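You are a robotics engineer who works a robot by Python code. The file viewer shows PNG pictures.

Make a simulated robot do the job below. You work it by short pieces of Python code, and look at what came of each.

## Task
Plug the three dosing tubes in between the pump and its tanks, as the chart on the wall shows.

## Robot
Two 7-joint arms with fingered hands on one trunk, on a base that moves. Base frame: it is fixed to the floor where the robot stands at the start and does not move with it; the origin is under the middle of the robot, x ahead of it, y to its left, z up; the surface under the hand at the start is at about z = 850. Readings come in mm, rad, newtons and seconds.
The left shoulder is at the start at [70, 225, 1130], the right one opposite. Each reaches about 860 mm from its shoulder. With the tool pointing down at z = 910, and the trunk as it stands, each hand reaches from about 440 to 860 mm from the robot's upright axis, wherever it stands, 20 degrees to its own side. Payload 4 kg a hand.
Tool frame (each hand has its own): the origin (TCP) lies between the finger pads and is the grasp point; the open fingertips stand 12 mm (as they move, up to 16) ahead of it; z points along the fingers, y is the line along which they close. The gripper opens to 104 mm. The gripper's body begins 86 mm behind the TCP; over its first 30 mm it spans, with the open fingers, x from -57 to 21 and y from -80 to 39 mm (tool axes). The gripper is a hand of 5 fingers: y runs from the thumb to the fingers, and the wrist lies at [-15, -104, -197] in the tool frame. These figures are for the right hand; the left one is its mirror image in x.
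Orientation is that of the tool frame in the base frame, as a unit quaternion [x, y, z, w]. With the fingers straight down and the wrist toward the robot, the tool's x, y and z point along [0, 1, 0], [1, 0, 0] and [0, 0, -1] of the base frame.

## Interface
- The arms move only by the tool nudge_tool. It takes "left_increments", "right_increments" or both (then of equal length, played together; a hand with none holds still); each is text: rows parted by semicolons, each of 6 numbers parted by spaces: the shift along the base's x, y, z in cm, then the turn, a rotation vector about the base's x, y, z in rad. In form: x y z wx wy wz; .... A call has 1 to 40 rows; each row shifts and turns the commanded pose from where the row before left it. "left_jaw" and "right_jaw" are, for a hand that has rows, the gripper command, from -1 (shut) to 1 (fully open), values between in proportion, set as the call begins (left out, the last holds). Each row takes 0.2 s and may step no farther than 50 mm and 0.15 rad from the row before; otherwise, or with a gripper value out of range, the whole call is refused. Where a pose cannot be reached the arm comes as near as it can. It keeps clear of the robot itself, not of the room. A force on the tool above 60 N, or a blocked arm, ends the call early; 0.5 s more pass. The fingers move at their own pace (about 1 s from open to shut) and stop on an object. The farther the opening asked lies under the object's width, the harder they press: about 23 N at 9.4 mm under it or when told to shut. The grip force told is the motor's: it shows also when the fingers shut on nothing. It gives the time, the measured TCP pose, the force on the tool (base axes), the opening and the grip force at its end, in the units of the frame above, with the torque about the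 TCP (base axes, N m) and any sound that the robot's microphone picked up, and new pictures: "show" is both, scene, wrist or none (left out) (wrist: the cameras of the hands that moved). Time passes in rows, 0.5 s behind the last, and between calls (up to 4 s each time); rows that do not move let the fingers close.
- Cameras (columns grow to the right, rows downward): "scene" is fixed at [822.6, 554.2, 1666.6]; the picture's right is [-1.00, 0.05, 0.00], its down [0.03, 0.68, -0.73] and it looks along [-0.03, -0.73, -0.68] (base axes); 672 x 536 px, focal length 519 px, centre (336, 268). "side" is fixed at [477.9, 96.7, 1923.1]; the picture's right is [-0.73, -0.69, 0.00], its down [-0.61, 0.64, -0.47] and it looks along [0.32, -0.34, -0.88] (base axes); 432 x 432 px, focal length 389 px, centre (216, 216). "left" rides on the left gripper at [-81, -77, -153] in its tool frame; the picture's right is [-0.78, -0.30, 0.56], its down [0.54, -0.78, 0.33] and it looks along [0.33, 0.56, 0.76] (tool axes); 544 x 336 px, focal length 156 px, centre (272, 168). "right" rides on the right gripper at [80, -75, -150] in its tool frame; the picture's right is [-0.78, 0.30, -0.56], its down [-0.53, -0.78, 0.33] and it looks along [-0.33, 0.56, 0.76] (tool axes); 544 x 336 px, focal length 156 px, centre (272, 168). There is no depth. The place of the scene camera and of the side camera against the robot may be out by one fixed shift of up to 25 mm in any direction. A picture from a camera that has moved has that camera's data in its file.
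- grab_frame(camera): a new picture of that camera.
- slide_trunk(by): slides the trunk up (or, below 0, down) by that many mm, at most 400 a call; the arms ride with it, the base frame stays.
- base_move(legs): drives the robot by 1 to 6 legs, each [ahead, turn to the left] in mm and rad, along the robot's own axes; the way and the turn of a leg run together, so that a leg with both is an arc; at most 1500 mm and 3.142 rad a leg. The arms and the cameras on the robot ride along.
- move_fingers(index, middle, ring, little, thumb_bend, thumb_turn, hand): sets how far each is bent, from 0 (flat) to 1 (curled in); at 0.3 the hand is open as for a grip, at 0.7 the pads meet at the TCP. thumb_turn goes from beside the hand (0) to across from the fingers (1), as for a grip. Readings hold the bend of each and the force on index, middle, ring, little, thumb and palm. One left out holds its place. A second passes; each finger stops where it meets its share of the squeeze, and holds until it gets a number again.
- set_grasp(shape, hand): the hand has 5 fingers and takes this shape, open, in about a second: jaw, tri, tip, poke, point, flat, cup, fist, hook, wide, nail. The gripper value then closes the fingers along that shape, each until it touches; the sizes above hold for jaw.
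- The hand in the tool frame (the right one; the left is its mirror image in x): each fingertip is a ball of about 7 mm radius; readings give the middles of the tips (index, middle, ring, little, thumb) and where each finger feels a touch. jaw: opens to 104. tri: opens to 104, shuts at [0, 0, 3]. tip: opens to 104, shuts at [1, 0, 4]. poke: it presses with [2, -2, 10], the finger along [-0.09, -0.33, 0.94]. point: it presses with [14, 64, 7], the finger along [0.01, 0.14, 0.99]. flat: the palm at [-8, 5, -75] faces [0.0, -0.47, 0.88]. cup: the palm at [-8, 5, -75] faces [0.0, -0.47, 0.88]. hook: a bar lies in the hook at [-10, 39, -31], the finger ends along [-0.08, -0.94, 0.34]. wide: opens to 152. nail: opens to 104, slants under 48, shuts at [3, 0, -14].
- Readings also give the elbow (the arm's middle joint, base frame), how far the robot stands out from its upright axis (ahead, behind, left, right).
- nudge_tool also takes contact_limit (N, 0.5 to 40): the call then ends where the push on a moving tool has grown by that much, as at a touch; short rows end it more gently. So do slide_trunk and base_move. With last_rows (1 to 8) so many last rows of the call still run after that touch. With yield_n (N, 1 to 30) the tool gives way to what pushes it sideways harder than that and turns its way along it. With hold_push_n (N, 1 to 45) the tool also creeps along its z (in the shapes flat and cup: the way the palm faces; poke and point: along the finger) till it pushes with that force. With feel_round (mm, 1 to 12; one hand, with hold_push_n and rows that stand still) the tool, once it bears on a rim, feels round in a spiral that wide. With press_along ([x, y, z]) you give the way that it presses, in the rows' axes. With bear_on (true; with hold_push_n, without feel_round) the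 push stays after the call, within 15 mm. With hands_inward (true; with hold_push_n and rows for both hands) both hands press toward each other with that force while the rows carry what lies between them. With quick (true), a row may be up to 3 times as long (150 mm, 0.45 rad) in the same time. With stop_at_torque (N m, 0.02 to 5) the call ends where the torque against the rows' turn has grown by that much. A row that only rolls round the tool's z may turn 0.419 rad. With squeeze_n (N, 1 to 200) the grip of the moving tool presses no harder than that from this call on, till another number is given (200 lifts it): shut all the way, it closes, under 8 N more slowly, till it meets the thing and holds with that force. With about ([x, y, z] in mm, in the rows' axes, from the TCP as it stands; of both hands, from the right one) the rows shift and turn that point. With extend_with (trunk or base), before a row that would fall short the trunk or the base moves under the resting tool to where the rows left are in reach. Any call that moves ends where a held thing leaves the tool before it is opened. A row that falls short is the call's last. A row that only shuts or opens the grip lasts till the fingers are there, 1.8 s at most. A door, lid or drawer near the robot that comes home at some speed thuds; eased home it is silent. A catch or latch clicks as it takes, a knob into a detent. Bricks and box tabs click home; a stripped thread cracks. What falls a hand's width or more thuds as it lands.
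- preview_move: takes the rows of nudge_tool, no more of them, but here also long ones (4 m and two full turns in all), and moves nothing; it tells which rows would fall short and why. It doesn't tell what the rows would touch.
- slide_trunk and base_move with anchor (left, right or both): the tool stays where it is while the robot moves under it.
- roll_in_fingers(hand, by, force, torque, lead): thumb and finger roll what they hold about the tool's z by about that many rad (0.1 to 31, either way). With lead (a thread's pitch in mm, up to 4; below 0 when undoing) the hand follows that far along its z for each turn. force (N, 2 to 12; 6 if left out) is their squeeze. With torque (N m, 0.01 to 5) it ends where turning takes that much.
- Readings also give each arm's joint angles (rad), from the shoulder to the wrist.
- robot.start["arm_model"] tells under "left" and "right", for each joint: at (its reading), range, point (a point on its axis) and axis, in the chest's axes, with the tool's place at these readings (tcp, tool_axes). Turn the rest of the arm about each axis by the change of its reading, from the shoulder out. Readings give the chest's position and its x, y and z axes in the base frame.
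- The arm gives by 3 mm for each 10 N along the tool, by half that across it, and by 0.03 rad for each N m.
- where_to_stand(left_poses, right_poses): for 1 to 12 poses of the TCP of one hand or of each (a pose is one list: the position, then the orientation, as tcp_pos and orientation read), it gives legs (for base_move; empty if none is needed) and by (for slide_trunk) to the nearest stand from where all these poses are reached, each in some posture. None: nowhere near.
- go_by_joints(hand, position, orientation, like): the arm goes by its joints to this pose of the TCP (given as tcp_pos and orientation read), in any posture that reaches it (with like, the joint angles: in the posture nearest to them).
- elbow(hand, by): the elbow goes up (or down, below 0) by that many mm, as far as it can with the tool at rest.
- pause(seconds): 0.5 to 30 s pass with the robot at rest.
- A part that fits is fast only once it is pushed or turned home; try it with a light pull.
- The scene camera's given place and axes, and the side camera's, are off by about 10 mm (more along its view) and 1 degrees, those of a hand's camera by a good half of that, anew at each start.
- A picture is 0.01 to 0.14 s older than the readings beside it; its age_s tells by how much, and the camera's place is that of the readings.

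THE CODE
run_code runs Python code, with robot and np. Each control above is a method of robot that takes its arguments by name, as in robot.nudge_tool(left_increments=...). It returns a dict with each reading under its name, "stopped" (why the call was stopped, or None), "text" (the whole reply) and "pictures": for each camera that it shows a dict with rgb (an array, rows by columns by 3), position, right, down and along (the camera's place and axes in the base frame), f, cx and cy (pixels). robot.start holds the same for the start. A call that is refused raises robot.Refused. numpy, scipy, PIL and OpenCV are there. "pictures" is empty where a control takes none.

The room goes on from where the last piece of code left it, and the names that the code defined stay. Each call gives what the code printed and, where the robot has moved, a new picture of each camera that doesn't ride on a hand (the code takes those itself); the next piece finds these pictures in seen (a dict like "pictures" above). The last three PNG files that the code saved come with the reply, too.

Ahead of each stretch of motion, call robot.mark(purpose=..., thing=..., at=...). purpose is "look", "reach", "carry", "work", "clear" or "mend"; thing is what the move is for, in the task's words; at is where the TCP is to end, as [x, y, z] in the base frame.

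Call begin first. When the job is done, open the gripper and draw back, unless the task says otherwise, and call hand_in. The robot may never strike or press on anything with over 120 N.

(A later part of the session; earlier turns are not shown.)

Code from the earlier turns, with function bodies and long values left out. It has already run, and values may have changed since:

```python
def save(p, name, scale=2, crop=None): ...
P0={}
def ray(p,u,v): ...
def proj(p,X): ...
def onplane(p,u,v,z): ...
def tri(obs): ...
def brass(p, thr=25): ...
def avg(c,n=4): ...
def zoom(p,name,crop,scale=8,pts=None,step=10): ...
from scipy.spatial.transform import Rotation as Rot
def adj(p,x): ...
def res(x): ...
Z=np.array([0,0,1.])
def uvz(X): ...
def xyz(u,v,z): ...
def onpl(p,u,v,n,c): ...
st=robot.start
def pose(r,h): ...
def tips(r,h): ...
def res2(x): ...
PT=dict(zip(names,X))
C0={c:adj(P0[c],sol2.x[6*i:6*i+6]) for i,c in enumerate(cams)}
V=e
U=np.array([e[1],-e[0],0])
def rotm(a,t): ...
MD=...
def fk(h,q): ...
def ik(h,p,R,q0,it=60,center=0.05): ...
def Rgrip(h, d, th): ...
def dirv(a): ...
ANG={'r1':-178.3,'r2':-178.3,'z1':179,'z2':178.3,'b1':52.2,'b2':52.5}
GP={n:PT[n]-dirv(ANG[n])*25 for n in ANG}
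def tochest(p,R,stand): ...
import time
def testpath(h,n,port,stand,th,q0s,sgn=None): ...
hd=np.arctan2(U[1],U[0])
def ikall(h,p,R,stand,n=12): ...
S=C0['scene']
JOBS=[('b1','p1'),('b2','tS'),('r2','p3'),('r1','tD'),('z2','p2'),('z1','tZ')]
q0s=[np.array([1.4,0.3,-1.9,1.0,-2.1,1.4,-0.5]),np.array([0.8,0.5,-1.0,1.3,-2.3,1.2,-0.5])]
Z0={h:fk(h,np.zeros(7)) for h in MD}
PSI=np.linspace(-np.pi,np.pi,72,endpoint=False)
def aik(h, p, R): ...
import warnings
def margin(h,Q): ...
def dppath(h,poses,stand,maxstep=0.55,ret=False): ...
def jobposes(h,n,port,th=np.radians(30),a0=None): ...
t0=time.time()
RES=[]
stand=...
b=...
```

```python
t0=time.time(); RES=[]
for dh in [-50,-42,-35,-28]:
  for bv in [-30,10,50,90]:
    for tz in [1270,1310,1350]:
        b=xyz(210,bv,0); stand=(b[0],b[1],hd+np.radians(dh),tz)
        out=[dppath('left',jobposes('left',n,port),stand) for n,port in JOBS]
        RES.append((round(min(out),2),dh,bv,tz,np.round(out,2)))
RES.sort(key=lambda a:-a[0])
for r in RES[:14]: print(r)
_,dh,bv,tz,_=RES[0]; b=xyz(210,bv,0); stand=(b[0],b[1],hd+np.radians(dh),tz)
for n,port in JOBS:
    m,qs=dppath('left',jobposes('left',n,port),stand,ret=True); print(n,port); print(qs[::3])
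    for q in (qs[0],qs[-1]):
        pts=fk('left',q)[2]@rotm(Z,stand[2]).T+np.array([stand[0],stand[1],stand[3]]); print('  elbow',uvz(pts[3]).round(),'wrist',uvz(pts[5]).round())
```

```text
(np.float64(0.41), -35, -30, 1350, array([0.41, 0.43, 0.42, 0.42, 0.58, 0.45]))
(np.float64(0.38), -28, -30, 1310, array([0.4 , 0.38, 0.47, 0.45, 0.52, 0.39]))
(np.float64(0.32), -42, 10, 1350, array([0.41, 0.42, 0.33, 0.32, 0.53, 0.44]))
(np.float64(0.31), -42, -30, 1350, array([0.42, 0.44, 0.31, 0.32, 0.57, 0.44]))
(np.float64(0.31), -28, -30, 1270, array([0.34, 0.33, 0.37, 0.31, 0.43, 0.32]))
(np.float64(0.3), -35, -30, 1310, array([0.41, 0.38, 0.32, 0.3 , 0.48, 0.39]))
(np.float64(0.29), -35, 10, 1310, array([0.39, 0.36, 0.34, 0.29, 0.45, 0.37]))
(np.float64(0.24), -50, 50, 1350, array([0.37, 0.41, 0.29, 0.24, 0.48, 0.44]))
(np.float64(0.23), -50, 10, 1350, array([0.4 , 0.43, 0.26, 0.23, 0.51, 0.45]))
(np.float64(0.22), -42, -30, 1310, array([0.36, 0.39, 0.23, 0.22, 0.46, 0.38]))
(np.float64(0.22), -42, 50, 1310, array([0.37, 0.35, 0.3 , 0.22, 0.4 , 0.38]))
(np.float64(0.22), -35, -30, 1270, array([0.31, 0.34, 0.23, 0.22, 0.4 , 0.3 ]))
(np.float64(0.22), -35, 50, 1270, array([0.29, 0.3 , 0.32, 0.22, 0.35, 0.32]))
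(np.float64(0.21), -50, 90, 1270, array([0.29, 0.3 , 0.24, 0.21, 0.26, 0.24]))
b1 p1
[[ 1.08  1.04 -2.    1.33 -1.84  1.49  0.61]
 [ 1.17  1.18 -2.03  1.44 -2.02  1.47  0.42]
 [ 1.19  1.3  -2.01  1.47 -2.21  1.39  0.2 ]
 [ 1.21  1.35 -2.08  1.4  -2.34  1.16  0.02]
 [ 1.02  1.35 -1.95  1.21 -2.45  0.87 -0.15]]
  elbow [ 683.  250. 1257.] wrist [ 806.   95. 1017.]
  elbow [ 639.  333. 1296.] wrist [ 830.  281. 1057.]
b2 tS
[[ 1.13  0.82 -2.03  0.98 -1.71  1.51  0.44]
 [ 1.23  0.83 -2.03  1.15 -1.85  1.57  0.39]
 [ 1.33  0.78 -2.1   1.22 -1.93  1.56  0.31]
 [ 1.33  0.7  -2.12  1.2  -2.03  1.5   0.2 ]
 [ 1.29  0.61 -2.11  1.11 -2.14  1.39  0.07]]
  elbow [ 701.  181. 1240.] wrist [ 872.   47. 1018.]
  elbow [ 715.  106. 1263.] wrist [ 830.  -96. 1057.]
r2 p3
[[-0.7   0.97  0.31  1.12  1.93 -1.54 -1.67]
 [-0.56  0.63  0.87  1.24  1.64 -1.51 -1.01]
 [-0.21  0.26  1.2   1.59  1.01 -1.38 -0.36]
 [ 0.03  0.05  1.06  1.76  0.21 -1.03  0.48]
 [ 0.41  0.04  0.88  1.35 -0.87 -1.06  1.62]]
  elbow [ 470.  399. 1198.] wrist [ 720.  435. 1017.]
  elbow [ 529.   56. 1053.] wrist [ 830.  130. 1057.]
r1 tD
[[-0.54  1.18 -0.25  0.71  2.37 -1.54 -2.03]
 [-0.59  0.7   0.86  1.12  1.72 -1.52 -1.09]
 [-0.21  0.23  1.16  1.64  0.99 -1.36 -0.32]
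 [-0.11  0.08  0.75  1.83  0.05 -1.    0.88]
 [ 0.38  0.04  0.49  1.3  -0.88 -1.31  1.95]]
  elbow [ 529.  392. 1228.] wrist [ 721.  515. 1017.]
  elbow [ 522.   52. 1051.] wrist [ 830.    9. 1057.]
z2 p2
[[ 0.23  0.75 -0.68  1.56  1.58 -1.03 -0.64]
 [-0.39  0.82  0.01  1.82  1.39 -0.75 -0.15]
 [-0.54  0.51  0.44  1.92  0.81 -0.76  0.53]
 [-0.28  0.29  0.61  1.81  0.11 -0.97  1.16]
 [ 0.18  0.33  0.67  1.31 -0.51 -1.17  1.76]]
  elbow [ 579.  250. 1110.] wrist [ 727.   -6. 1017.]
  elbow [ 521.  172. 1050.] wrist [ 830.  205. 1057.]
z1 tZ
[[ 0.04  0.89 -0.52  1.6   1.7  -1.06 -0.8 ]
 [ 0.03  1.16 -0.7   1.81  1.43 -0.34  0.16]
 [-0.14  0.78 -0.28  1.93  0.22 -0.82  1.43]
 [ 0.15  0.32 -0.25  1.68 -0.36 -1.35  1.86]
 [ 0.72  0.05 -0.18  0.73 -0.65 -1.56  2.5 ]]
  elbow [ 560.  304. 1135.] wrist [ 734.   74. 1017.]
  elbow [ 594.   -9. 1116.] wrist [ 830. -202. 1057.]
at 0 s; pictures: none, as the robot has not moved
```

```python
b=xyz(210,-24,0); stand=(b[0],b[1],hd+np.radians(-32),1330)
def show(h,p,R,stand,br=(0,1),n=6,mm=0.1):
    r=aik(h,*tochest(p,R,stand))
    if r is None: print('out of reach'); return
    Q,E=r; Ew=E@rotm(Z,stand[2]).T+np.array([stand[0],stand[1],stand[3]])
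    for k in br:
        m=margin(h,Q[k]); idx=np.nonzero(m>mm)[0]
        for i in idx[::max(1,len(idx)//n)]: print('  br',k,round(m[i],2),Q[k,i],uvz(Ew[i]).round())
th=np.radians(30)
for n in ['b1','b2']:
    print(n); show('left',GP[n],Rgrip('left',dirv(ANG[n]),th),stand)
for n in ['p1','tS']:
    print(n); show('left',PT[n]-U*18,Rgrip('left',U,th),stand)
print('right rest')
pR,RR=pose(st,'right')
show('right',np.array([400,-250,1160.]),RR,(0,0,0,1330),mm=0.0)
show('right',np.array([420,-230,1100.]),Rot.from_rotvec([0,-0.5,0]).as_matrix()@RR,(0,0,0,1330),mm=0.0)
```

```text
b1
  br 0 0.18 [ 1.34 -0.09  2.33  1.36 -2.68 -0.73  2.76] [ 649.  -53. 1241.]
  br 0 0.15 [ 1.06 -0.25  1.86  1.36 -2.06 -0.97  2.44] [ 592.  -73. 1166.]
  br 0 0.14 [ 0.73 -0.26  1.35  1.36 -1.61 -1.29  2.34] [ 539.  -44. 1092.]
  br 0 0.28 [ 0.44 -0.12  0.88  1.36 -1.22 -1.62  2.39] [ 504.   27. 1038.]
  br 0 0.1 [ 0.25  0.12  0.46  1.36 -0.78 -1.91  2.58] [ 497.  121. 1018.]
  br 0 0.33 [ 0.93  1.03 -1.66  1.36  1.15 -1.67 -2.58] [ 659.  282. 1217.]
  br 1 0.17 [ 1.38 -0.06  2.4   1.36  0.34  0.71 -0.3 ] [ 658.  -45. 1252.]
  br 1 0.16 [ 1.11 -0.24  1.94  1.36  0.99  0.92 -0.67] [ 601.  -73. 1179.]
  br 1 0.13 [ 0.79 -0.27  1.44  1.36  1.46  1.23 -0.79] [ 547.  -52. 1104.]
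  br 1 0.24 [ 0.48 -0.16  0.95  1.36  1.86  1.57 -0.76] [ 508.   13. 1045.]
  br 1 0.14 [ 0.27  0.08  0.53  1.36  2.28  1.87 -0.6 ] [ 496.  105. 1018.]
  br 1 0.28 [ 0.83  1.03 -1.5   1.36 -2.06  1.72  0.54] [ 650.  288. 1205.]
  br 1 0.2 [ 1.36  0.91 -2.36  1.36 -1.66  1.4   0.63] [ 696.  236. 1271.]
b2
  br 0 0.14 [ 1.29 -0.04  2.27  1.   -2.72 -1.01  2.86] [ 655.  -35. 1225.]
  br 0 0.26 [ 1.07 -0.15  1.78  1.   -2.16 -1.18  2.65] [ 616.  -46. 1168.]
  br 0 0.27 [ 0.83 -0.14  1.28  1.   -1.68 -1.42  2.56] [ 584.  -22. 1111.]
  br 0 0.33 [ 0.62 -0.01  0.8   1.   -1.22 -1.67  2.59] [ 566.   31. 1069.]
  br 0 0.12 [ 0.49  0.19  0.34  1.   -0.73 -1.88  2.73] [ 567.   99. 1054.]
  br 0 0.26 [ 1.    0.81 -1.63  1.    1.16 -1.7  -2.74] [ 680.  213. 1197.]
  br 0 0.26 [ 1.3   0.71 -2.31  1.    1.61 -1.45 -2.7 ] [ 706.  173. 1248.]
  br 1 0.15 [ 1.34  0.02  2.42  1.    0.22  0.99 -0.18] [ 668.  -23. 1241.]
  br 1 0.28 [ 1.15 -0.12  1.94  1.    0.81  1.11 -0.44] [ 629.  -46. 1188.]
  br 1 0.25 [ 0.91 -0.15  1.44  1.    1.31  1.33 -0.57] [ 593.  -34. 1129.]
  br 1 0.34 [ 0.68 -0.06  0.95  1.    1.77  1.59 -0.58] [ 570.   11. 1080.]
  br 1 0.18 [ 0.52  0.12  0.49  1.    2.24  1.82 -0.47] [ 565.   76. 1055.]
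  br 1 0.19 [ 0.82  0.79 -1.28  1.   -2.23  1.82  0.33] [ 662.  220. 1168.]
  br 1 0.43 [ 1.16  0.78 -1.98  1.   -1.75  1.58  0.44] [ 695.  196. 1225.]
p1
  br 0 0.11 [ 1.46  0.43  2.46  1.26  0.5  -0.1  -1.58] [ 714.  102. 1283.]
  br 0 0.58 [ 1.13  0.19  1.98  1.26 -1.09 -0.35  0.58] [ 675.   46. 1187.]
  br 0 0.53 [ 0.74  0.13  1.46  1.26 -0.91 -0.71  1.03] [ 609.   66. 1092.]
  br 0 0.67 [ 0.37  0.27  0.96  1.26 -0.61 -1.01  1.43] [ 547.  153. 1041.]
  br 0 0.82 [ 0.08  0.57  0.5   1.26 -0.25 -1.19  1.85] [ 520.  266. 1059.]
  br 0 0.7 [-0.05  0.95  0.01  1.26  0.15 -1.21  2.3 ] [ 538.  352. 1136.]
  br 0 0.27 [ 0.36  1.3  -0.95  1.26  0.53 -1.07  2.74] [ 595.  371. 1238.]
  br 1 0.11 [ 1.46  0.43  2.46  1.26 -2.64  0.1   1.56] [ 714.  102. 1283.]
  br 1 0.51 [ 1.09  0.17  1.92  1.26  2.06  0.4  -2.49] [ 667.   44. 1174.]
  br 1 0.53 [ 0.79  0.13  1.53  1.26  2.2   0.67 -2.16] [ 617.   59. 1102.]
  br 1 0.46 [ 0.5   0.19  1.14  1.26  2.41  0.91 -1.87] [ 568.  114. 1053.]
  br 1 0.2 [ 0.25  0.37  0.78  1.26  2.66  1.09 -1.56] [ 532.  195. 1039.]
  br 1 0.25 [ 0.36  1.3  -0.95  1.26 -2.62  1.07 -0.41] [ 595.  371. 1238.]
  br 1 0.13 [ 1.45  1.26 -2.44  1.26 -2.37  0.87 -0.1 ] [ 646.  335. 1301.]
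tS
  br 0 0.12 [ 0.67 -0.28  0.7   1.1  -1.36 -1.21  2.03] [ 525.  -48. 1087.]
  br 0 0.27 [ 0.57 -0.13  0.38  1.1  -1.08 -1.38  2.1 ] [ 534.   -3. 1064.]
  br 0 0.44 [ 0.53  0.04  0.07  1.1  -0.8  -1.54  2.21] [ 554.   45. 1056.]
  br 0 0.36 [ 0.55  0.22 -0.23  1.1  -0.5  -1.65  2.36] [ 581.   89. 1064.]
  br 0 0.29 [ 0.62  0.38 -0.55  1.1  -0.19 -1.71  2.54] [ 613.  123. 1087.]
  br 0 0.28 [ 0.75  0.51 -0.91  1.1   0.13 -1.72  2.73] [ 645.  144. 1122.]
  br 1 0.12 [ 1.47 -0.28  2.44  1.1  -0.19  0.59 -0.38] [ 615. -106. 1281.]
  br 1 0.23 [ 0.59 -0.17  0.45  1.1   1.99  1.34 -1.06] [ 531.  -14. 1069.]
  br 1 0.4 [ 0.54 -0.    0.15  1.1   2.27  1.5  -0.96] [ 548.   33. 1057.]
  br 1 0.3 [ 0.54  0.18 -0.15  1.1   2.56  1.63 -0.82] [ 574.   79. 1061.]
  br 1 0.25 [ 0.99  0.6  -1.42  1.1  -2.61  1.64 -0.19] [ 681.  148. 1177.]
  br 1 0.48 [ 1.2   0.59 -1.84  1.1  -2.32  1.52 -0.05] [ 701.  133. 1222.]
  br 1 0.33 [ 1.39  0.51 -2.24  1.1  -2.04  1.37  0.06] [ 711.  103. 1263.]
right rest
at 0 s; pictures: none, as the robot has not moved
```

```python
for p in [(430,-245,1000.),(440,-245,960.)]:
    print(p); show('right',np.array(p),RR,(0,0,0,1330),mm=0.0,n=10)
Rt=Rot.from_rotvec([0,-0.4,0]).as_matrix()@RR
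print('tilt'); show('right',np.array((480,-245,1030.)),Rt,(0,0,0,1330),mm=0.0,n=10)
```

```text
(430, -245, 1000.0)
  br 0 0.01 [ 1.94  1.01 -2.55  2.33  0.42 -0.96  1.81] [ 397. -391. 1380.]
  br 0 0.18 [ 1.57  1.18 -2.1   2.33  0.47 -1.07  1.54] [ 372. -425. 1319.]
  br 0 0.18 [ 0.93  1.22 -1.39  2.33  0.49 -1.18  1.3 ] [ 341. -441. 1253.]
  br 0 0.18 [ 0.4   1.11 -0.78  2.33  0.48 -1.3   1.07] [ 306. -438. 1188.]
  br 0 0.18 [ 0.15  0.91 -0.45  2.33  0.44 -1.41  0.85] [ 269. -416. 1127.]
  br 0 0.18 [ 0.03  0.69 -0.25  2.33  0.38 -1.5   0.62] [ 234. -377. 1074.]
  br 0 0.18 [-0.02  0.46 -0.1   2.33  0.29 -1.59  0.38] [ 202. -323. 1034.]
  br 0 0.18 [-0.03  0.23  0.02  2.33  0.2  -1.65  0.15] [ 176. -258. 1009.]
  br 0 0.18 [-0.01 -0.    0.14  2.33  0.08 -1.68 -0.1 ] [ 157. -186. 1000.]
  br 0 0.17 [ 0.04 -0.23  0.26  2.33 -0.03 -1.69 -0.35] [ 147. -113. 1009.]
  br 1 0.01 [ 1.94  1.01 -2.55  2.33 -2.72  0.96 -1.33] [ 397. -391. 1380.]
  br 1 0.13 [ 1.84  1.07 -2.43  2.33 -2.7   0.99 -1.43] [ 390. -404. 1361.]
  br 1 0.18 [ 1.72  1.13 -2.29  2.33 -2.68  1.03 -1.51] [ 381. -415. 1340.]
  br 1 0.18 [ 1.57  1.18 -2.1   2.33 -2.67  1.07 -1.6 ] [ 372. -425. 1319.]
  br 1 0.18 [ 1.37  1.21 -1.89  2.33 -2.66  1.1  -1.68] [ 362. -432. 1297.]
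  br 1 0.18 [ 1.15  1.22 -1.64  2.33 -2.65  1.14 -1.76] [ 352. -438. 1276.]
  br 1 0.18 [ 0.93  1.22 -1.39  2.33 -2.65  1.18 -1.84] [ 341. -441. 1253.]
  br 1 0.18 [ 0.72  1.2  -1.15  2.33 -2.65  1.22 -1.92] [ 329. -442. 1231.]
  br 1 0.18 [ 0.54  1.16 -0.95  2.33 -2.66  1.26 -1.99] [ 317. -441. 1209.]
  br 1 0.18 [ 0.4   1.11 -0.78  2.33 -2.66  1.3  -2.07] [ 306. -438. 1188.]
  br 1 0.18 [ 0.29  1.05 -0.65  2.33 -2.67  1.33 -2.15] [ 293. -433. 1167.]
  br 1 0.18 [ 0.21  0.98 -0.54  2.33 -2.69  1.37 -2.22] [ 281. -425. 1146.]
  br 1 0.16 [ 0.15  0.91 -0.45  2.33 -2.7   1.41 -2.3 ] [ 269. -416. 1127.]
  br 1 0.14 [ 0.1   0.84 -0.37  2.33 -2.72  1.44 -2.37] [ 257. -405. 1108.]
  br 1 0.12 [ 0.06  0.77 -0.31  2.33 -2.74  1.47 -2.45] [ 245. -392. 1090.]
  br 1 0.1 [ 0.03  0.69 -0.25  2.33 -2.76  1.5  -2.52] [ 234. -377. 1074.]
  br 1 0.07 [ 0.01  0.62 -0.19  2.33 -2.79  1.53 -2.6 ] [ 223. -360. 1059.]
  br 1 0.04 [-0.    0.54 -0.15  2.33 -2.82  1.56 -2.68] [ 212. -342. 1046.]
  br 1 0.02 [-0.02  0.46 -0.1   2.33 -2.85  1.59 -2.76] [ 202. -323. 1034.]
(440, -245, 960.0)
  br 0 0.09 [ 1.75  0.99 -2.47  2.23  0.33 -0.94  1.84] [ 409. -380. 1349.]
  br 0 0.29 [ 1.39  1.13 -2.03  2.23  0.38 -1.03  1.57] [ 379. -415. 1293.]
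  br 0 0.29 [ 0.83  1.16 -1.39  2.23  0.4  -1.12  1.31] [ 343. -432. 1233.]
  br 0 0.29 [ 0.37  1.06 -0.84  2.23  0.39 -1.21  1.07] [ 302. -430. 1172.]
  br 0 0.29 [ 0.12  0.88 -0.5   2.23  0.36 -1.3   0.84] [ 261. -410. 1116.]
  br 0 0.29 [-0.    0.67 -0.29  2.23  0.31 -1.38  0.6 ] [ 222. -373. 1068.]
  br 0 0.29 [-0.06  0.45 -0.13  2.23  0.25 -1.44  0.37] [ 187. -322. 1031.]
  br 0 0.29 [-0.08  0.22  0.    2.23  0.17 -1.49  0.13] [ 159. -259. 1007.]
  br 0 0.29 [-0.06 -0.01  0.13  2.23  0.08 -1.52 -0.11] [ 140. -190.  999.]
  br 0 0.17 [-0.01 -0.23  0.27  2.23 -0.01 -1.53 -0.35] [ 130. -118. 1007.]
  br 1 0.05 [ 1.75  0.99 -2.47  2.23 -2.82  0.94 -1.3 ] [ 409. -380. 1349.]
  br 1 0.07 [ 1.66  1.04 -2.35  2.23 -2.8   0.97 -1.39] [ 400. -394. 1331.]
  br 1 0.08 [ 1.54  1.09 -2.2   2.23 -2.78  1.   -1.48] [ 390. -405. 1312.]
  br 1 0.1 [ 1.39  1.13 -2.03  2.23 -2.77  1.03 -1.57] [ 379. -415. 1293.]
  br 1 0.11 [ 1.22  1.16 -1.83  2.23 -2.76  1.06 -1.66] [ 367. -423. 1273.]
  br 1 0.11 [ 1.03  1.17 -1.61  2.23 -2.75  1.09 -1.74] [ 355. -428. 1253.]
  br 1 0.12 [ 0.83  1.16 -1.39  2.23 -2.75  1.12 -1.83] [ 343. -432. 1233.]
  br 1 0.12 [ 0.65  1.14 -1.18  2.23 -2.75  1.15 -1.91] [ 329. -433. 1212.]
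  br 1 0.11 [ 0.5   1.11 -1.    2.23 -2.75  1.18 -1.99] [ 316. -433. 1192.]
  br 1 0.11 [ 0.37  1.06 -0.84  2.23 -2.75  1.21 -2.07] [ 302. -430. 1172.]
  br 1 0.1 [ 0.27  1.01 -0.71  2.23 -2.76  1.24 -2.15] [ 289. -426. 1153.]
  br 1 0.09 [ 0.18  0.95 -0.6   2.23 -2.77  1.27 -2.23] [ 275. -419. 1134.]
  br 1 0.08 [ 0.12  0.88 -0.5   2.23 -2.78  1.3  -2.31] [ 261. -410. 1116.]
  br 1 0.07 [ 0.07  0.81 -0.42  2.23 -2.79  1.33 -2.38] [ 248. -400. 1099.]
  br 1 0.05 [ 0.03  0.74 -0.35  2.23 -2.81  1.35 -2.46] [ 235. -388. 1083.]
  br 1 0.03 [-0.    0.67 -0.29  2.23 -2.83  1.38 -2.54] [ 222. -373. 1068.]
  br 1 0.01 [-0.03  0.6  -0.23  2.23 -2.85  1.4  -2.62] [ 210. -358. 1054.]
tilt
  br 0 0.03 [ 1.81  1.03 -2.54  2.34 -0.13 -1.15  2.06] [ 399. -393. 1357.]
  br 0 0.18 [ 1.42  1.19 -2.06  2.34 -0.1  -1.12  1.79] [ 366. -428. 1300.]
  br 0 0.18 [ 0.76  1.22 -1.33  2.34 -0.06 -1.1   1.52] [ 328. -445. 1238.]
  br 0 0.18 [ 0.26  1.1  -0.75  2.34 -0.03 -1.09  1.24] [ 286. -443. 1176.]
  br 0 0.18 [ 0.02  0.9  -0.43  2.34  0.02 -1.09  0.96] [ 243. -422. 1119.]
  br 0 0.18 [-0.09  0.68 -0.23  2.34  0.06 -1.1   0.69] [ 203. -384. 1070.]
  br 0 0.18 [-0.13  0.45 -0.09  2.34  0.09 -1.12  0.41] [ 167. -330. 1032.]
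  br 0 0.18 [-0.14  0.22  0.03  2.34  0.12 -1.15  0.14] [ 139. -265. 1008.]
  br 0 0.18 [-0.12 -0.02  0.15  2.34  0.14 -1.18 -0.13] [ 120. -194. 1000.]
  br 0 0.15 [-0.07 -0.25  0.27  2.34  0.15 -1.21 -0.39] [ 112. -120. 1008.]
at 0 s; pictures: none, as the robot has not moved
```

```python
from scipy.interpolate import CubicSpline, PchipInterpolator
from scipy.spatial.transform import Slerp
LAST={'r':st}
def keep(r,pr=True,h='left'):
    LAST['r']=r
    if pr:
        p,R=pose(r,h)
        print('t',r['time'],'stop',r['stopped'],'| uvz',uvz(p).round(1),'F(uvz)',uvz(np.array(r[h+'_contact_force'])).round(1),'w',r[h+'_grip_width'],'g',r[h+'_grasp_force'],'q',np.array(r[h+'_joint angles']),'elb',uvz(np.array(r[h+'_elbow'])).round())
    return r
def rows_from(poses):
    out=[]
    for (p0,R0),(p1,R1) in zip(poses[:-1],poses[1:]):
        d=(p1-p0)/10; w=Rot.from_matrix(R1@R0.T).as_rotvec()
        out.append(' '.join('%.4f'%x for x in np.r_[d,w]))
    return '; '.join(out)
def timed(fn,vmax=42,wmax=0.135,nmin=2,ease=True):
    # fn(s)->(p,R), s in 0..1; returns poses with eased speed
    ss=np.linspace(0,1,201); P=[fn(s) for s in ss]
    c=np.array([max(np.linalg.norm(b[0]-a[0])/vmax,np.linalg.norm(Rot.from_matrix(b[1]@a[1].T).as_rotvec())/wmax) for a,b in zip(P[:-1],P[1:])])+1e-9
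    L=np.r_[0,np.cumsum(c)]; n=max(nmin,int(np.ceil(L[-1]+(2 if ease else 0))))
    w=np.ones(n)
    if ease and n>=4: w[[0,-1]]=0.35; w[[1,-2]]=0.75
    cum=np.r_[0,np.cumsum(w)]/w.sum()*L[-1]
    return [fn(s) for s in np.interp(cum,L,ss)]
def line(p0,R0,p1,R1):
    w=Rot.from_matrix(R1@R0.T).as_rotvec()
    return lambda s:(p0+(p1-p0)*s,Rot.from_rotvec(w*s).as_matrix()@R0)
robot.mark(purpose='reach',thing='blue dosing tube (raise trunk and tuck the idle right arm to drive up)',at=list(map(float,GP['b1'])))
r=keep(robot.slide_trunk(by=200),h='right')
p,R=pose(r,'right')
rows=rows_from(timed(line(p,R,np.array([430,-245,1000.]),R),vmax=48))
pv=robot.preview_move(right_increments=rows); print(pv['text'])
```

```text
t 3.0 stop None | uvz [ 567.8 -200.7 1487.2] F(uvz) [ 0.7 -0.3 -0.4] w 103.9 g 0.0 q [ 2.03  1.01 -0.96  1.52 -1.7   2.01 -2.68] elb [ 383. -389. 1424.]
every row is in reach
right fingertips at the last pose, as now bent (base frame): [[486.0, -237.0, 999.0], [487.0, -254.0, 998.0], [487.0, -271.0, 1002.0], [485.0, -286.0, 1021.0], [369.0, -243.0, 1000.0]]
at 3 s; pictures: scene, side
```

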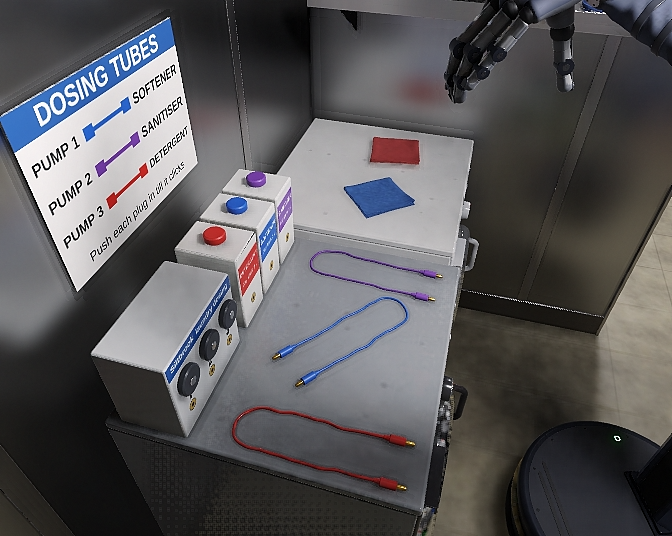

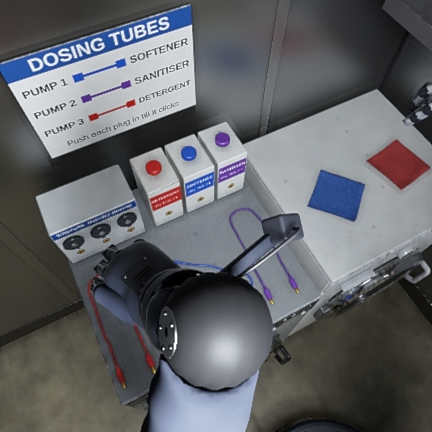

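```python
VIEWS=[]
def snap(c='left',n=3,tag=''):
    rs=[robot.grab_frame(camera=c) for _ in range(n)]
    ps=[x['pictures'][c] for x in rs]
    p=dict(ps[-1]); p['rgb']=np.mean([q['rgb'].astype(float) for q in ps],0).round().astype(np.uint8)
    p['cam']=c; p['tag']=tag; p['state']=LAST['r']; p['grab']={k:v for k,v in rs[-1].items() if k!='pictures'}
    VIEWS.append(p); return p
P0['left'].update(cam='left',tag='start',state=st); VIEWS.append(P0['left'])
v=snap('left',tag='up'); print(v['grab'])
snap('scene',tag='up')
r=keep(robot.nudge_tool(right_increments=rows),h='right')
print(r['text'])
save(v,'a.png',2)
```

```text
{'stopped': None, 'text': 'taken', 'taken': ''}
t 6.1 stop None | uvz [ 482.8  -91.  1003. ] F(uvz) [0.2 0.4 0.7] w 103.7 g 0.0 q [ 1.13  1.23 -1.61  2.35 -2.65  1.16 -1.76] elb [ 350. -439. 1272.]
time: 6.1
left_tcp_pos: [608.3, 50.2, 1456.3]
left_orientation: [0.706, 0.708, 0.0, -0.001]
left_contact_force: [-0.4, -0.1, -0.5]
left_ft_torque: [0.01, 0.0, -0.04]
left_grip_width: 103.6
left_grasp_force: 0.1
left_shape: jaw
left_bend: [0.3, 0.3, 0.3, 0.3, 0.3, 0.97]
left_finger forces: [0.0, 0.1, 0.0, 0.1, 0.1, 0.0]
left_fingertips: [[-6.5, 57.9, 2.4], [10.8, 58.8, 4.5], [27.6, 59.0, -0.3], [43.1, 57.3, -19.4], [-0.2, -59.0, 2.1]]
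left_joint angles: [1.881, 0.136, -0.908, 1.107, 0.963, -1.922, 0.747]
left_elbow: [380.4, 255.4, 1442.1]
right_tcp_pos: [426.5, -243.8, 1003.0]
right_orientation: [0.707, 0.707, 0.001, 0.0]
right_contact_force: [0.3, 0.3, 0.7]
right_ft_torque: [-0.01, 0.01, 0.02]
right_grip_width: 103.7
right_grasp_force: 0.0
right_shape: jaw
right_bend: [0.3, 0.3, 0.3, 0.3, 0.3, 0.97]
right_finger forces: [0.0, 0.0, 0.0, 0.2, 0.1, 0.0]
right_fingertips: [[5.9, 58.5, 2.9], [-10.9, 59.8, 3.8], [-27.9, 58.6, 0.1], [-43.0, 56.6, -18.2], [-0.3, -59.8, 1.7]]
right_joint angles: [1.131, 1.225, -1.609, 2.346, -2.651, 1.162, -1.765]
right_elbow: [187.2, -529.5, 1272.1]
right joints allow a turn about the tool's z of: [5.236, -0.698]
trunk travel left (down, up): [-825.0, 115.0]
robot x, y, heading: [1.8, -1.1, -0.001]
stands out: [685.0, 270.0, 334.0, 594.0]
chest position: [-0.1, -1.1, 1329.8]
chest axes: [[1.0, 0.0, -0.0002], [0.0, 1.0, 0.0001], [0.0002, -0.0001, 1.0]]
at 6 s; pictures: scene, side, a.png
```

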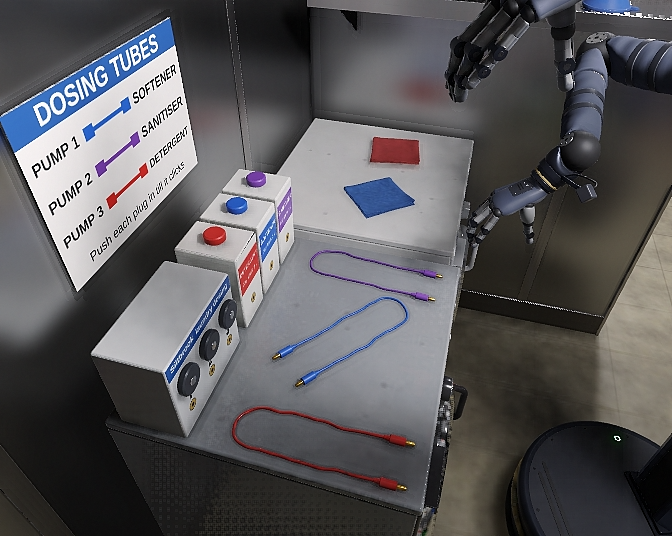

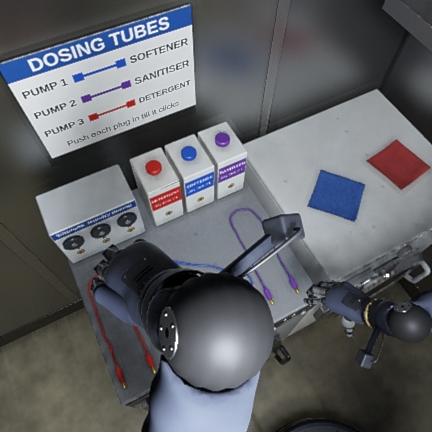

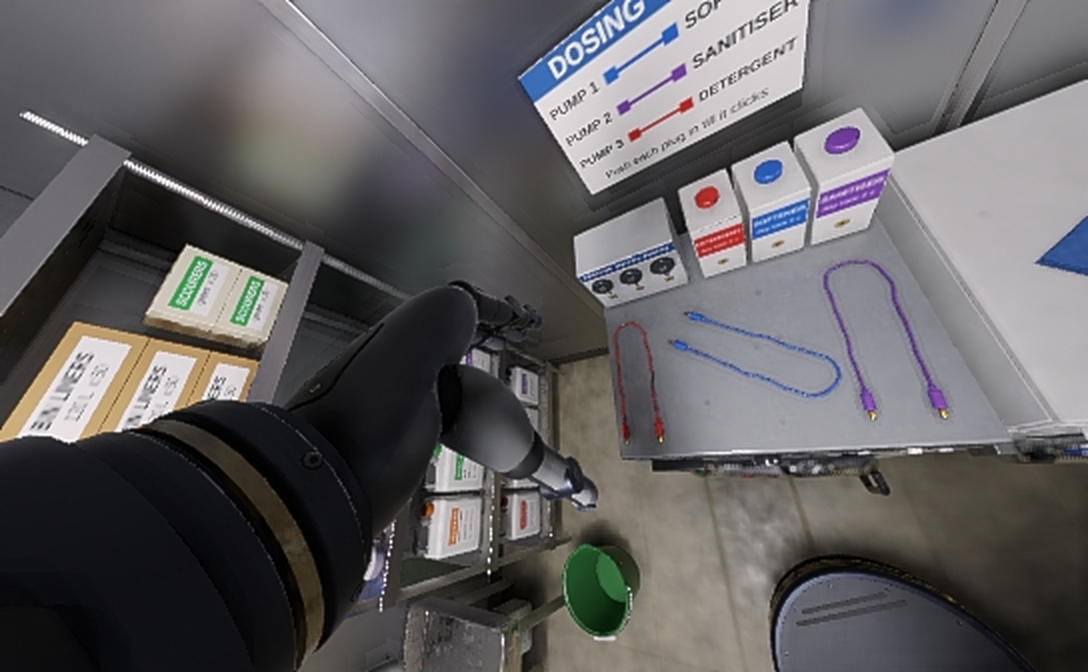

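```python
r=keep(robot.elbow(hand='right',by=-190),h='right')
print(r['right_elbow'],r['stands out'])
e=np.array(r['right_elbow']); print('elbow after drive v',-24-0.53*e[0]+0.848*e[1])
```

```text
t 8.4 stop None | uvz [ 482.6  -91.  1003.5] F(uvz) [-0.7  0.3  0.5] w 103.7 g 0.1 q [ 0.04  0.73 -0.27  2.34 -2.76  1.5  -2.49] elb [ 242. -382. 1079.]
[103.7, -440.3, 1079.2] [684.0, 270.0, 335.0, 518.0]
elbow after drive v -452.3354
at 8 s; pictures: scene, side
```

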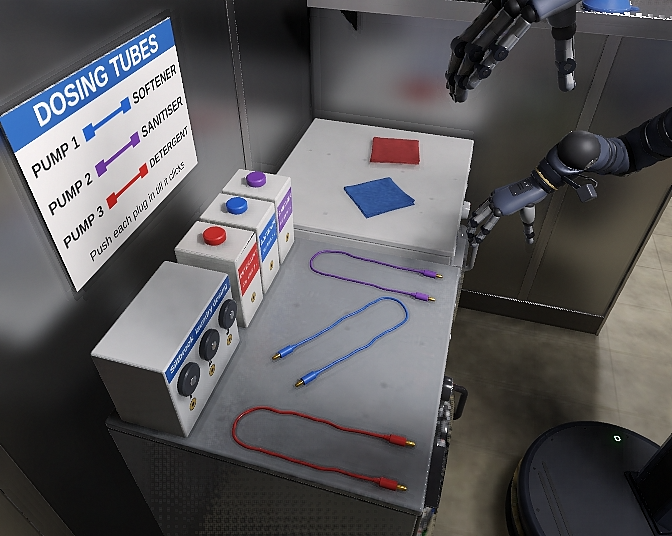

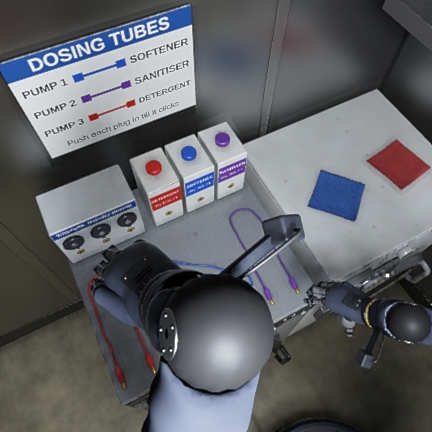

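```python
robot.mark(purpose='reach',thing='blue dosing tube (drive up to the washer)',at=list(map(float,GP['b1'])))
r=keep(robot.base_move(legs=[[218,-0.89]]))
print(r['robot x, y, heading'],r['chest position'],r['chest axes'])
bx,by,bh=r['robot x, y, heading']; print(uvz(np.array([bx,by,0])),np.degrees(bh-hd))
v=snap('left',tag='stand'); save(v,'a.png',2)
```

```text
t 11.7 stop None | uvz [ 745.8 -308.  1458.1] F(uvz) [-0.  -0.5  0. ] w 103.6 g 0.1 q [ 1.88  0.14 -0.91  1.11  0.96 -1.92  0.75] elb [ 662.  -13. 1446.]
[185.9, -89.1, -0.904] [186.5, -89.8, 1329.3] [[0.6206, -0.7841, 0.0001], [0.7841, 0.6206, 0.0002], [-0.0002, 0.0, 1.0]]
[204.81 -23.46   0.  ] -32.72142143465464
at 12 s; pictures: scene, side, a.png
```

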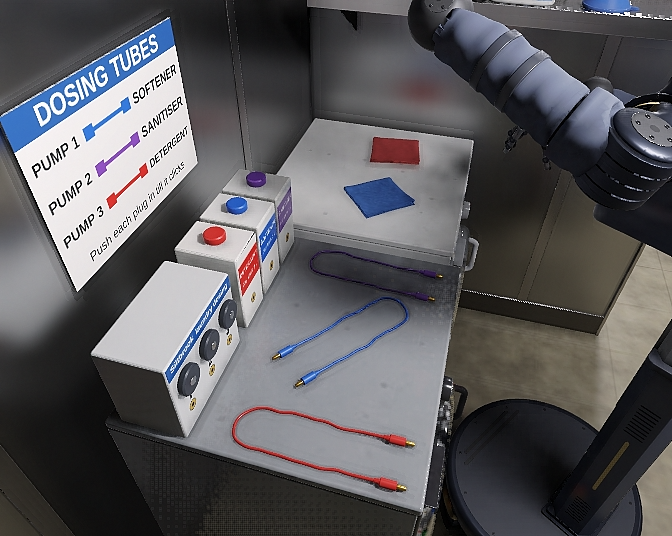

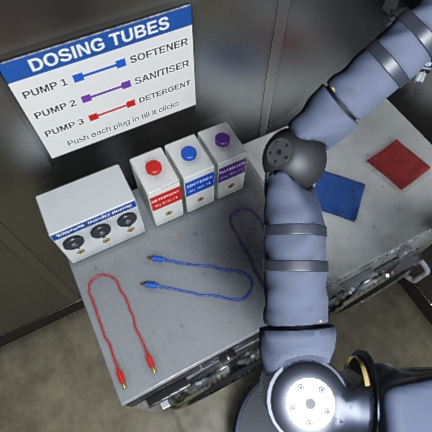

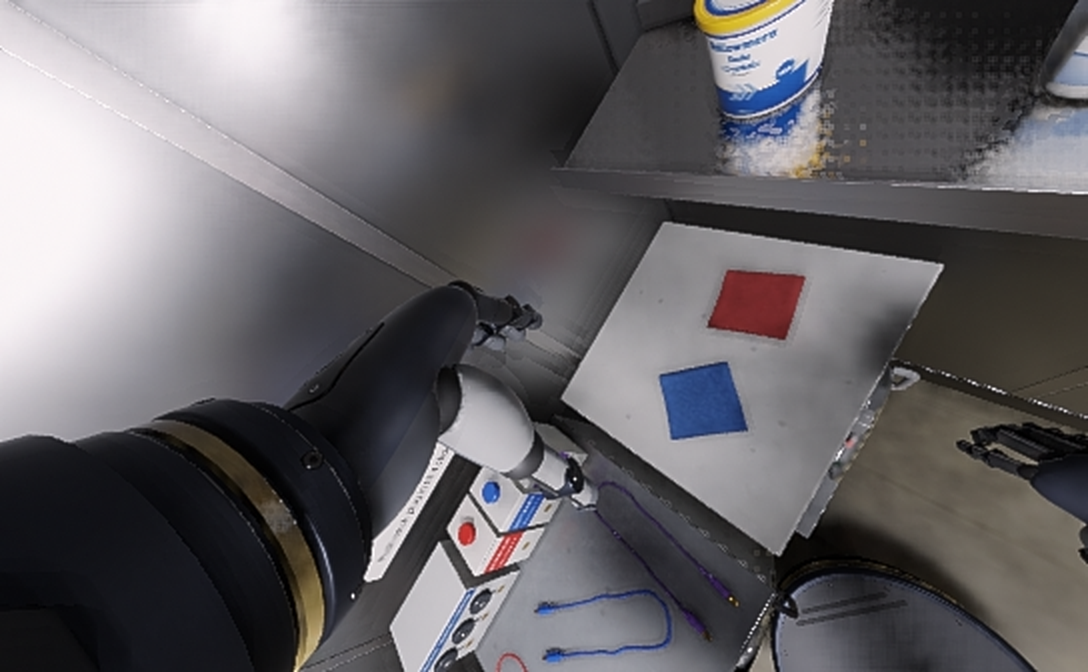

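```python
r=keep(robot.set_grasp(shape='tip',hand='left'))
print(r['left_fingertips'],r['left_bend'])
def curstand():
    r=LAST['r']; c=r['chest position']; ax=np.array(r['chest axes']); return (c[0],c[1],r['robot x, y, heading'][2],c[2])
def world(h,q,stand=None):
    stand=stand or curstand(); p,R,pts,_=fk(h,q); Rb=rotm(Z,stand[2]); o=np.array([stand[0],stand[1],stand[3]])
    return Rb@p+o,Rb@R,pts@Rb.T+o
print(world('left',r['left_joint angles'])[0],r['left_tcp_pos'])
show('left',GP['b1']+Z*70,Rgrip('left',dirv(ANG['b1']),th),curstand(),br=(0,),n=12)
v=snap('left',tag='tip'); zoom(v,'a.png',(200,120,330,280),8)
```

```text
t 12.6 stop None | uvz [ 745.8 -308.1 1458.1] F(uvz) [ 0.3 -1.5 -0.2] w 103.2 g 0.2 q [ 1.88  0.14 -0.91  1.11  0.96 -1.92  0.75] elb [ 662.  -13. 1446.]
[[-1.0, 57.5, 2.7], [9.4, -3.1, -45.9], [25.1, -6.2, -52.2], [38.0, -8.2, -55.7], [-0.2, -59.0, 2.1]] [0.31, 0.92, 0.93, 0.93, 0.3, 0.97]
[ 602.69 -536.03 1457.82] [604.2, -534.9, 1458.1]
  br 0 0.21 [ 1.5  -0.13  2.28  1.55 -2.66 -0.72  2.63] [ 646.  -74. 1292.]
  br 0 0.2 [ 1.4  -0.21  2.13  1.55 -2.42 -0.79  2.48] [ 628.  -88. 1264.]
  br 0 0.14 [ 1.29 -0.26  1.98  1.55 -2.23 -0.89  2.37] [ 610.  -96. 1233.]
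  br 0 0.1 [ 1.18 -0.3   1.82  1.55 -2.06 -0.99  2.28] [ 592.  -98. 1202.]
  br 0 0.12 [ 0.75 -0.28  1.24  1.55 -1.58 -1.41  2.17] [ 535.  -56. 1098.]
  br 0 0.17 [ 0.64 -0.24  1.08  1.55 -1.46 -1.54  2.17] [ 523.  -31. 1074.]
  br 0 0.23 [ 0.53 -0.17  0.93  1.55 -1.34 -1.66  2.2 ] [ 513.   -3. 1053.]
  br 0 0.22 [ 0.44 -0.1   0.79  1.55 -1.21 -1.78  2.23] [ 507.   30. 1037.]
  br 0 0.11 [ 0.37 -0.01  0.66  1.55 -1.08 -1.9   2.29] [ 503.   64. 1027.]
  br 0 0.18 [ 0.99  1.17 -1.57  1.55  1.16 -1.83 -2.58] [ 650.  310. 1249.]
  br 0 0.3 [ 1.28  1.15 -1.96  1.55  1.29 -1.71 -2.54] [ 666.  296. 1278.]
  br 0 0.27 [ 1.51  1.08 -2.3   1.55  1.42 -1.59 -2.51] [ 680.  277. 1306.]
at 13 s; pictures: scene, side, a.png
```

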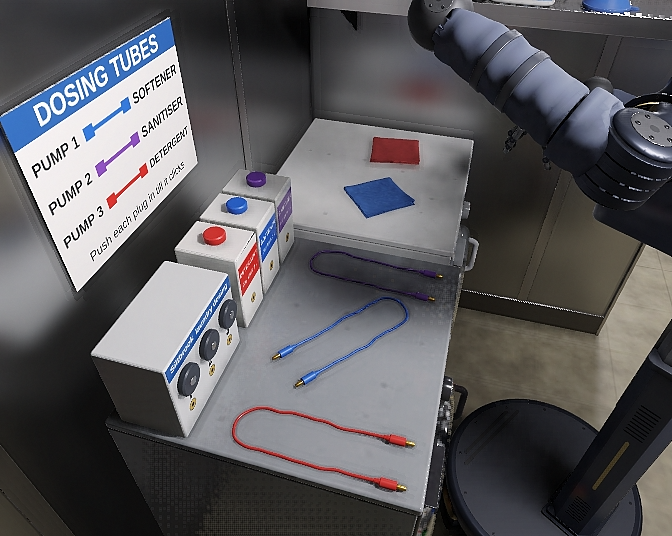

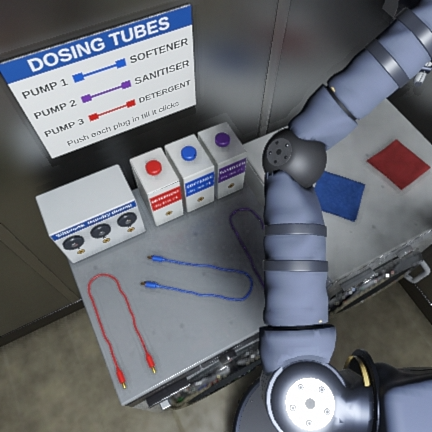

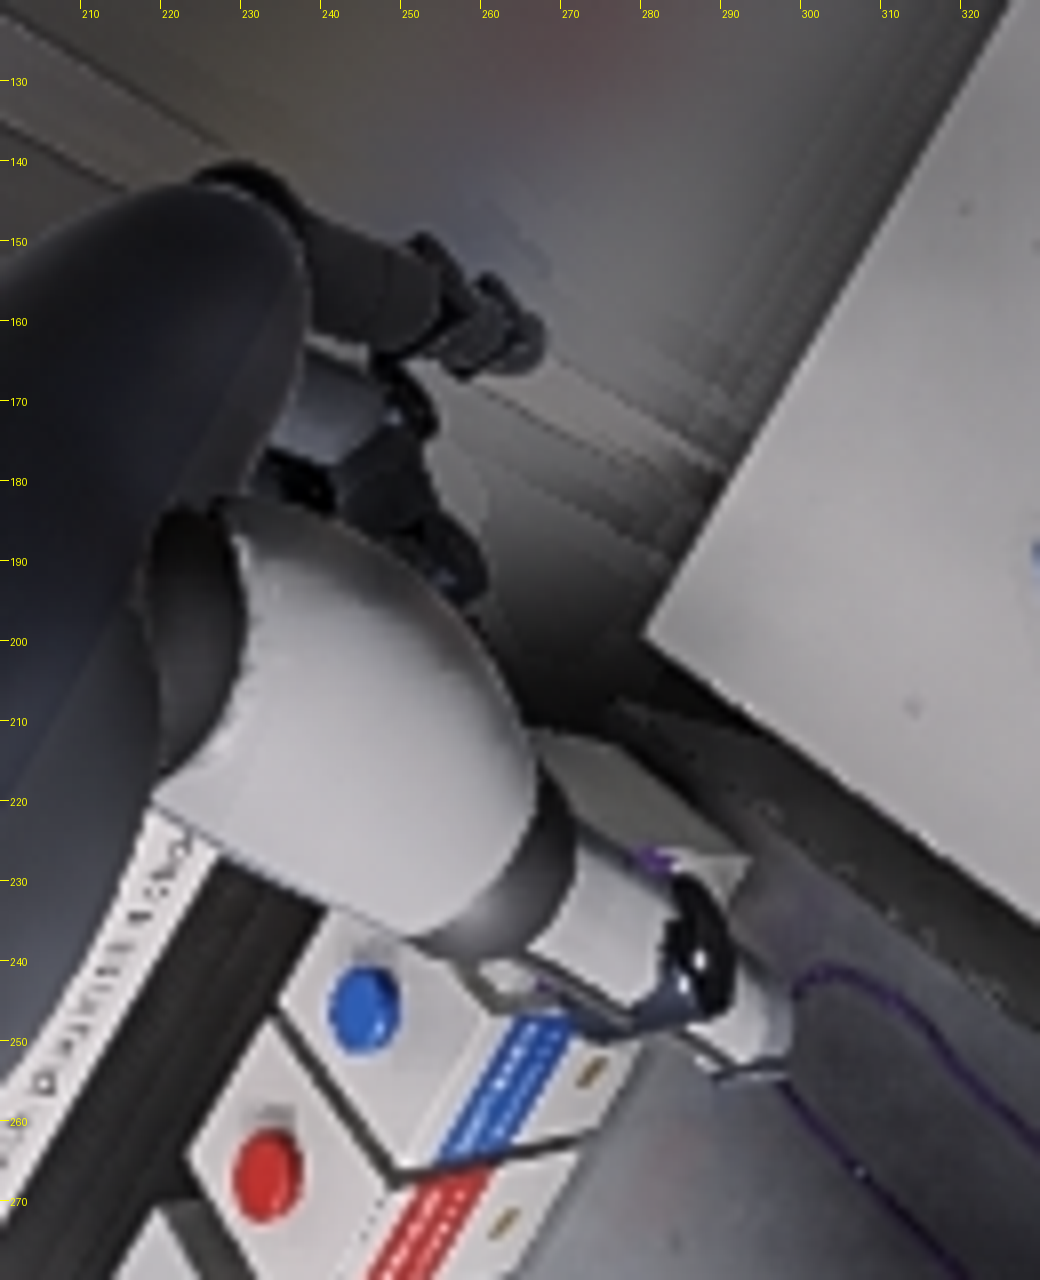

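```python
qa=np.array(LAST['r']['left_joint angles'])
pA=GP['b1']+Z*55; RA=Rgrip('left',dirv(ANG['b1']),th)
Q,E=aik('left',*tochest(pA,RA,curstand())); i=np.abs(Q[0]-[0.5,-0.15,0.9,1.5,-1.3,-1.65,2.2]).sum(1).argmin(); qb=Q[0,i]; print(qb)
for s in np.linspace(0,1,9):
    p,R,pts=world('left',qa+(qb-qa)*s); print(uvz(p).round(),uvz(pts[5]).round(),uvz(pts[3]).round(),uvz(R[:,2]))
def yaw_tilt(R):
    y=R[:,1]; d=np.cross(y,Z); d/=np.linalg.norm(d)   # left hand: y points to the left of the pin
    return np.degrees(np.arctan2(d@V,d@U)), np.degrees(np.arctan2(R[:,2]@d,-R[2,2]))
p,R=pose(LAST['r'],'left'); a0,t0_=yaw_tilt(R); print(a0,t0_,yaw_tilt(RA))
def fn(s):
    sp=s
    return p+(pA-p)*sp, Rgrip('left',dirv(a0+(ANG['b1']-a0)*s),np.radians(t0_+(30-t0_)*s))
ps=timed(fn); rows=rows_from([(p,R)]+ps[1:]); print(len(ps))
pv=robot.preview_move(left_increments=rows); print(pv)
print(dppath('left',ps,curstand(),ret=True))
```

```text
[ 0.52 -0.17  0.94  1.51 -1.33 -1.64  2.23]
[ 745. -310. 1458.] [ 665. -241. 1655.] [ 663.  -15. 1441.] [ 0.  0. -1.]
[ 778. -330. 1445.] [ 691. -232. 1626.] [ 670.  -31. 1391.] [-0.03 -0.25 -0.97]
[ 827. -329. 1424.] [ 729. -214. 1589.] [ 670.  -42. 1338.] [-0.02 -0.48 -0.88]
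[ 889. -299. 1382.] [ 773. -187. 1537.] [ 663.  -47. 1283.] [ 0.06 -0.65 -0.76]
[ 950. -238. 1310.] [ 818. -151. 1468.] [ 649.  -47. 1229.] [ 0.22 -0.7  -0.67]
[ 987. -144. 1207.] [ 852. -105. 1380.] [ 626.  -42. 1177.] [ 0.41 -0.61 -0.67]
[ 979.  -23. 1088.] [ 866.  -48. 1279.] [ 595.  -32. 1129.] [ 0.54 -0.37 -0.76]
[913. 113. 979.] [ 853.   19. 1173.] [ 557.  -18. 1086.] [ 0.51 -0.   -0.86]
[792. 247. 909.] [ 806.   95. 1072.] [ 511.    0. 1051.] [ 0.31  0.39 -0.87]
-122.64325369842327 -0.037563254565674345 (np.float64(52.20000000000001), np.float64(29.999999999999996))
26
{'stopped': None, 'text': 'left hand would fall short: row 15, 16, 17, 18, 19, 20, 21, 22, 23, 24, 25 (row 15: joint 6, 7 at its end (1 is at the shoulder); short by 4.0 mm and 0.017 rad; another posture of the arm reaches the last pose; with extend_with the robot looks for a place from which the rows are in reach)\nleft fingertips at the last pose, as now bent (base frame): [[800.0, 25.0, 906.0], [806.0, -45.0, 943.0], [793.0, -57.0, 941.0], [784.0, -65.0, 939.0], [863.0, -73.0, 906.0]]', 'left hand would fall short': 'row 15, 16, 17, 18, 19, 20, 21, 22, 23, 24, 25 (row 15: joint 6, 7 at its end (1 is at the shoulder); short by 4.0 mm and 0.017 rad; another posture of the arm reaches the last pose; with extend_with the robot looks for a place from which the rows are in reach)', 'left fingertips at the last pose, as now bent (base frame)': [[800.0, 25.0, 906.0], [806.0, -45.0, 943.0], [793.0, -57.0, 941.0], [784.0, -65.0, 939.0], [863.0, -73.0, 906.0]], 'pictures': {}}
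(np.float64(0.19810185895198976), array([[ 2.38,  0.23, -1.88,  1.11, -1.3 ,  1.4 , -2.31],
       [ 2.38,  0.26, -1.89,  1.17, -1.32,  1.4 , -2.23],
       [ 2.39,  0.32, -1.91,  1.29, -1.37,  1.41, -2.08],
       [ 2.4 ,  0.39, -1.94,  1.43, -1.42,  1.42, -1.89],
       [ 2.41,  0.45, -1.96,  1.56, -1.46,  1.44, -1.71],
       [ 2.41,  0.5 , -2.  ,  1.67, -1.5 ,  1.47, -1.53],
       [ 2.42,  0.55, -2.03,  1.76, -1.53,  1.5 , -1.36],
       [ 2.41,  0.59, -2.07,  1.85, -1.57,  1.52, -1.19],
       [ 2.41,  0.63, -2.11,  1.93, -1.59,  1.55, -1.03],
       [ 2.4 ,  0.67, -2.16,  2.  , -1.62,  1.58, -0.87],
       [ 2.38,  0.7 , -2.21,  2.05, -1.65,  1.6 , -0.71],
       [ 2.36,  0.73, -2.25,  2.1 , -1.67,  1.62, -0.56],
       [ 2.25,  0.81, -2.2 ,  2.13, -1.74,  1.72, -0.43],
       [ 2.22,  0.84, -2.24,  2.16, -1.76,  1.74, -0.29],
       [ 2.18,  0.87, -2.28,  2.17, -1.79,  1.75, -0.15],
       [ 2.13,  0.9 , -2.32,  2.16, -1.81,  1.76, -0.03],
       [ 2.07,  0.94, -2.35,  2.15, -1.83,  1.76,  0.09],
       [ 2.01,  0.97, -2.36,  2.12, -1.85,  1.77,  0.19],
       [ 1.93,  1.01, -2.36,  2.07, -1.87,  1.76,  0.28],
       [ 1.85,  1.04, -2.34,  2.02, -1.88,  1.76,  0.37],
       [ 1.75,  1.07, -2.3 ,  1.95, -1.89,  1.75,  0.44],
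       [ 1.64,  1.1 , -2.24,  1.86, -1.89,  1.74,  0.5 ],
       [ 1.63,  1.08, -2.32,  1.77, -1.83,  1.66,  0.56],
       [ 1.5 ,  1.1 , -2.22,  1.65, -1.82,  1.64,  0.59],
       [ 1.49,  1.07, -2.29,  1.56, -1.75,  1.57,  0.62],
       [ 1.44,  1.07, -2.25,  1.51, -1.74,  1.57,  0.63]]))
at 13 s; pictures: scene, side
```

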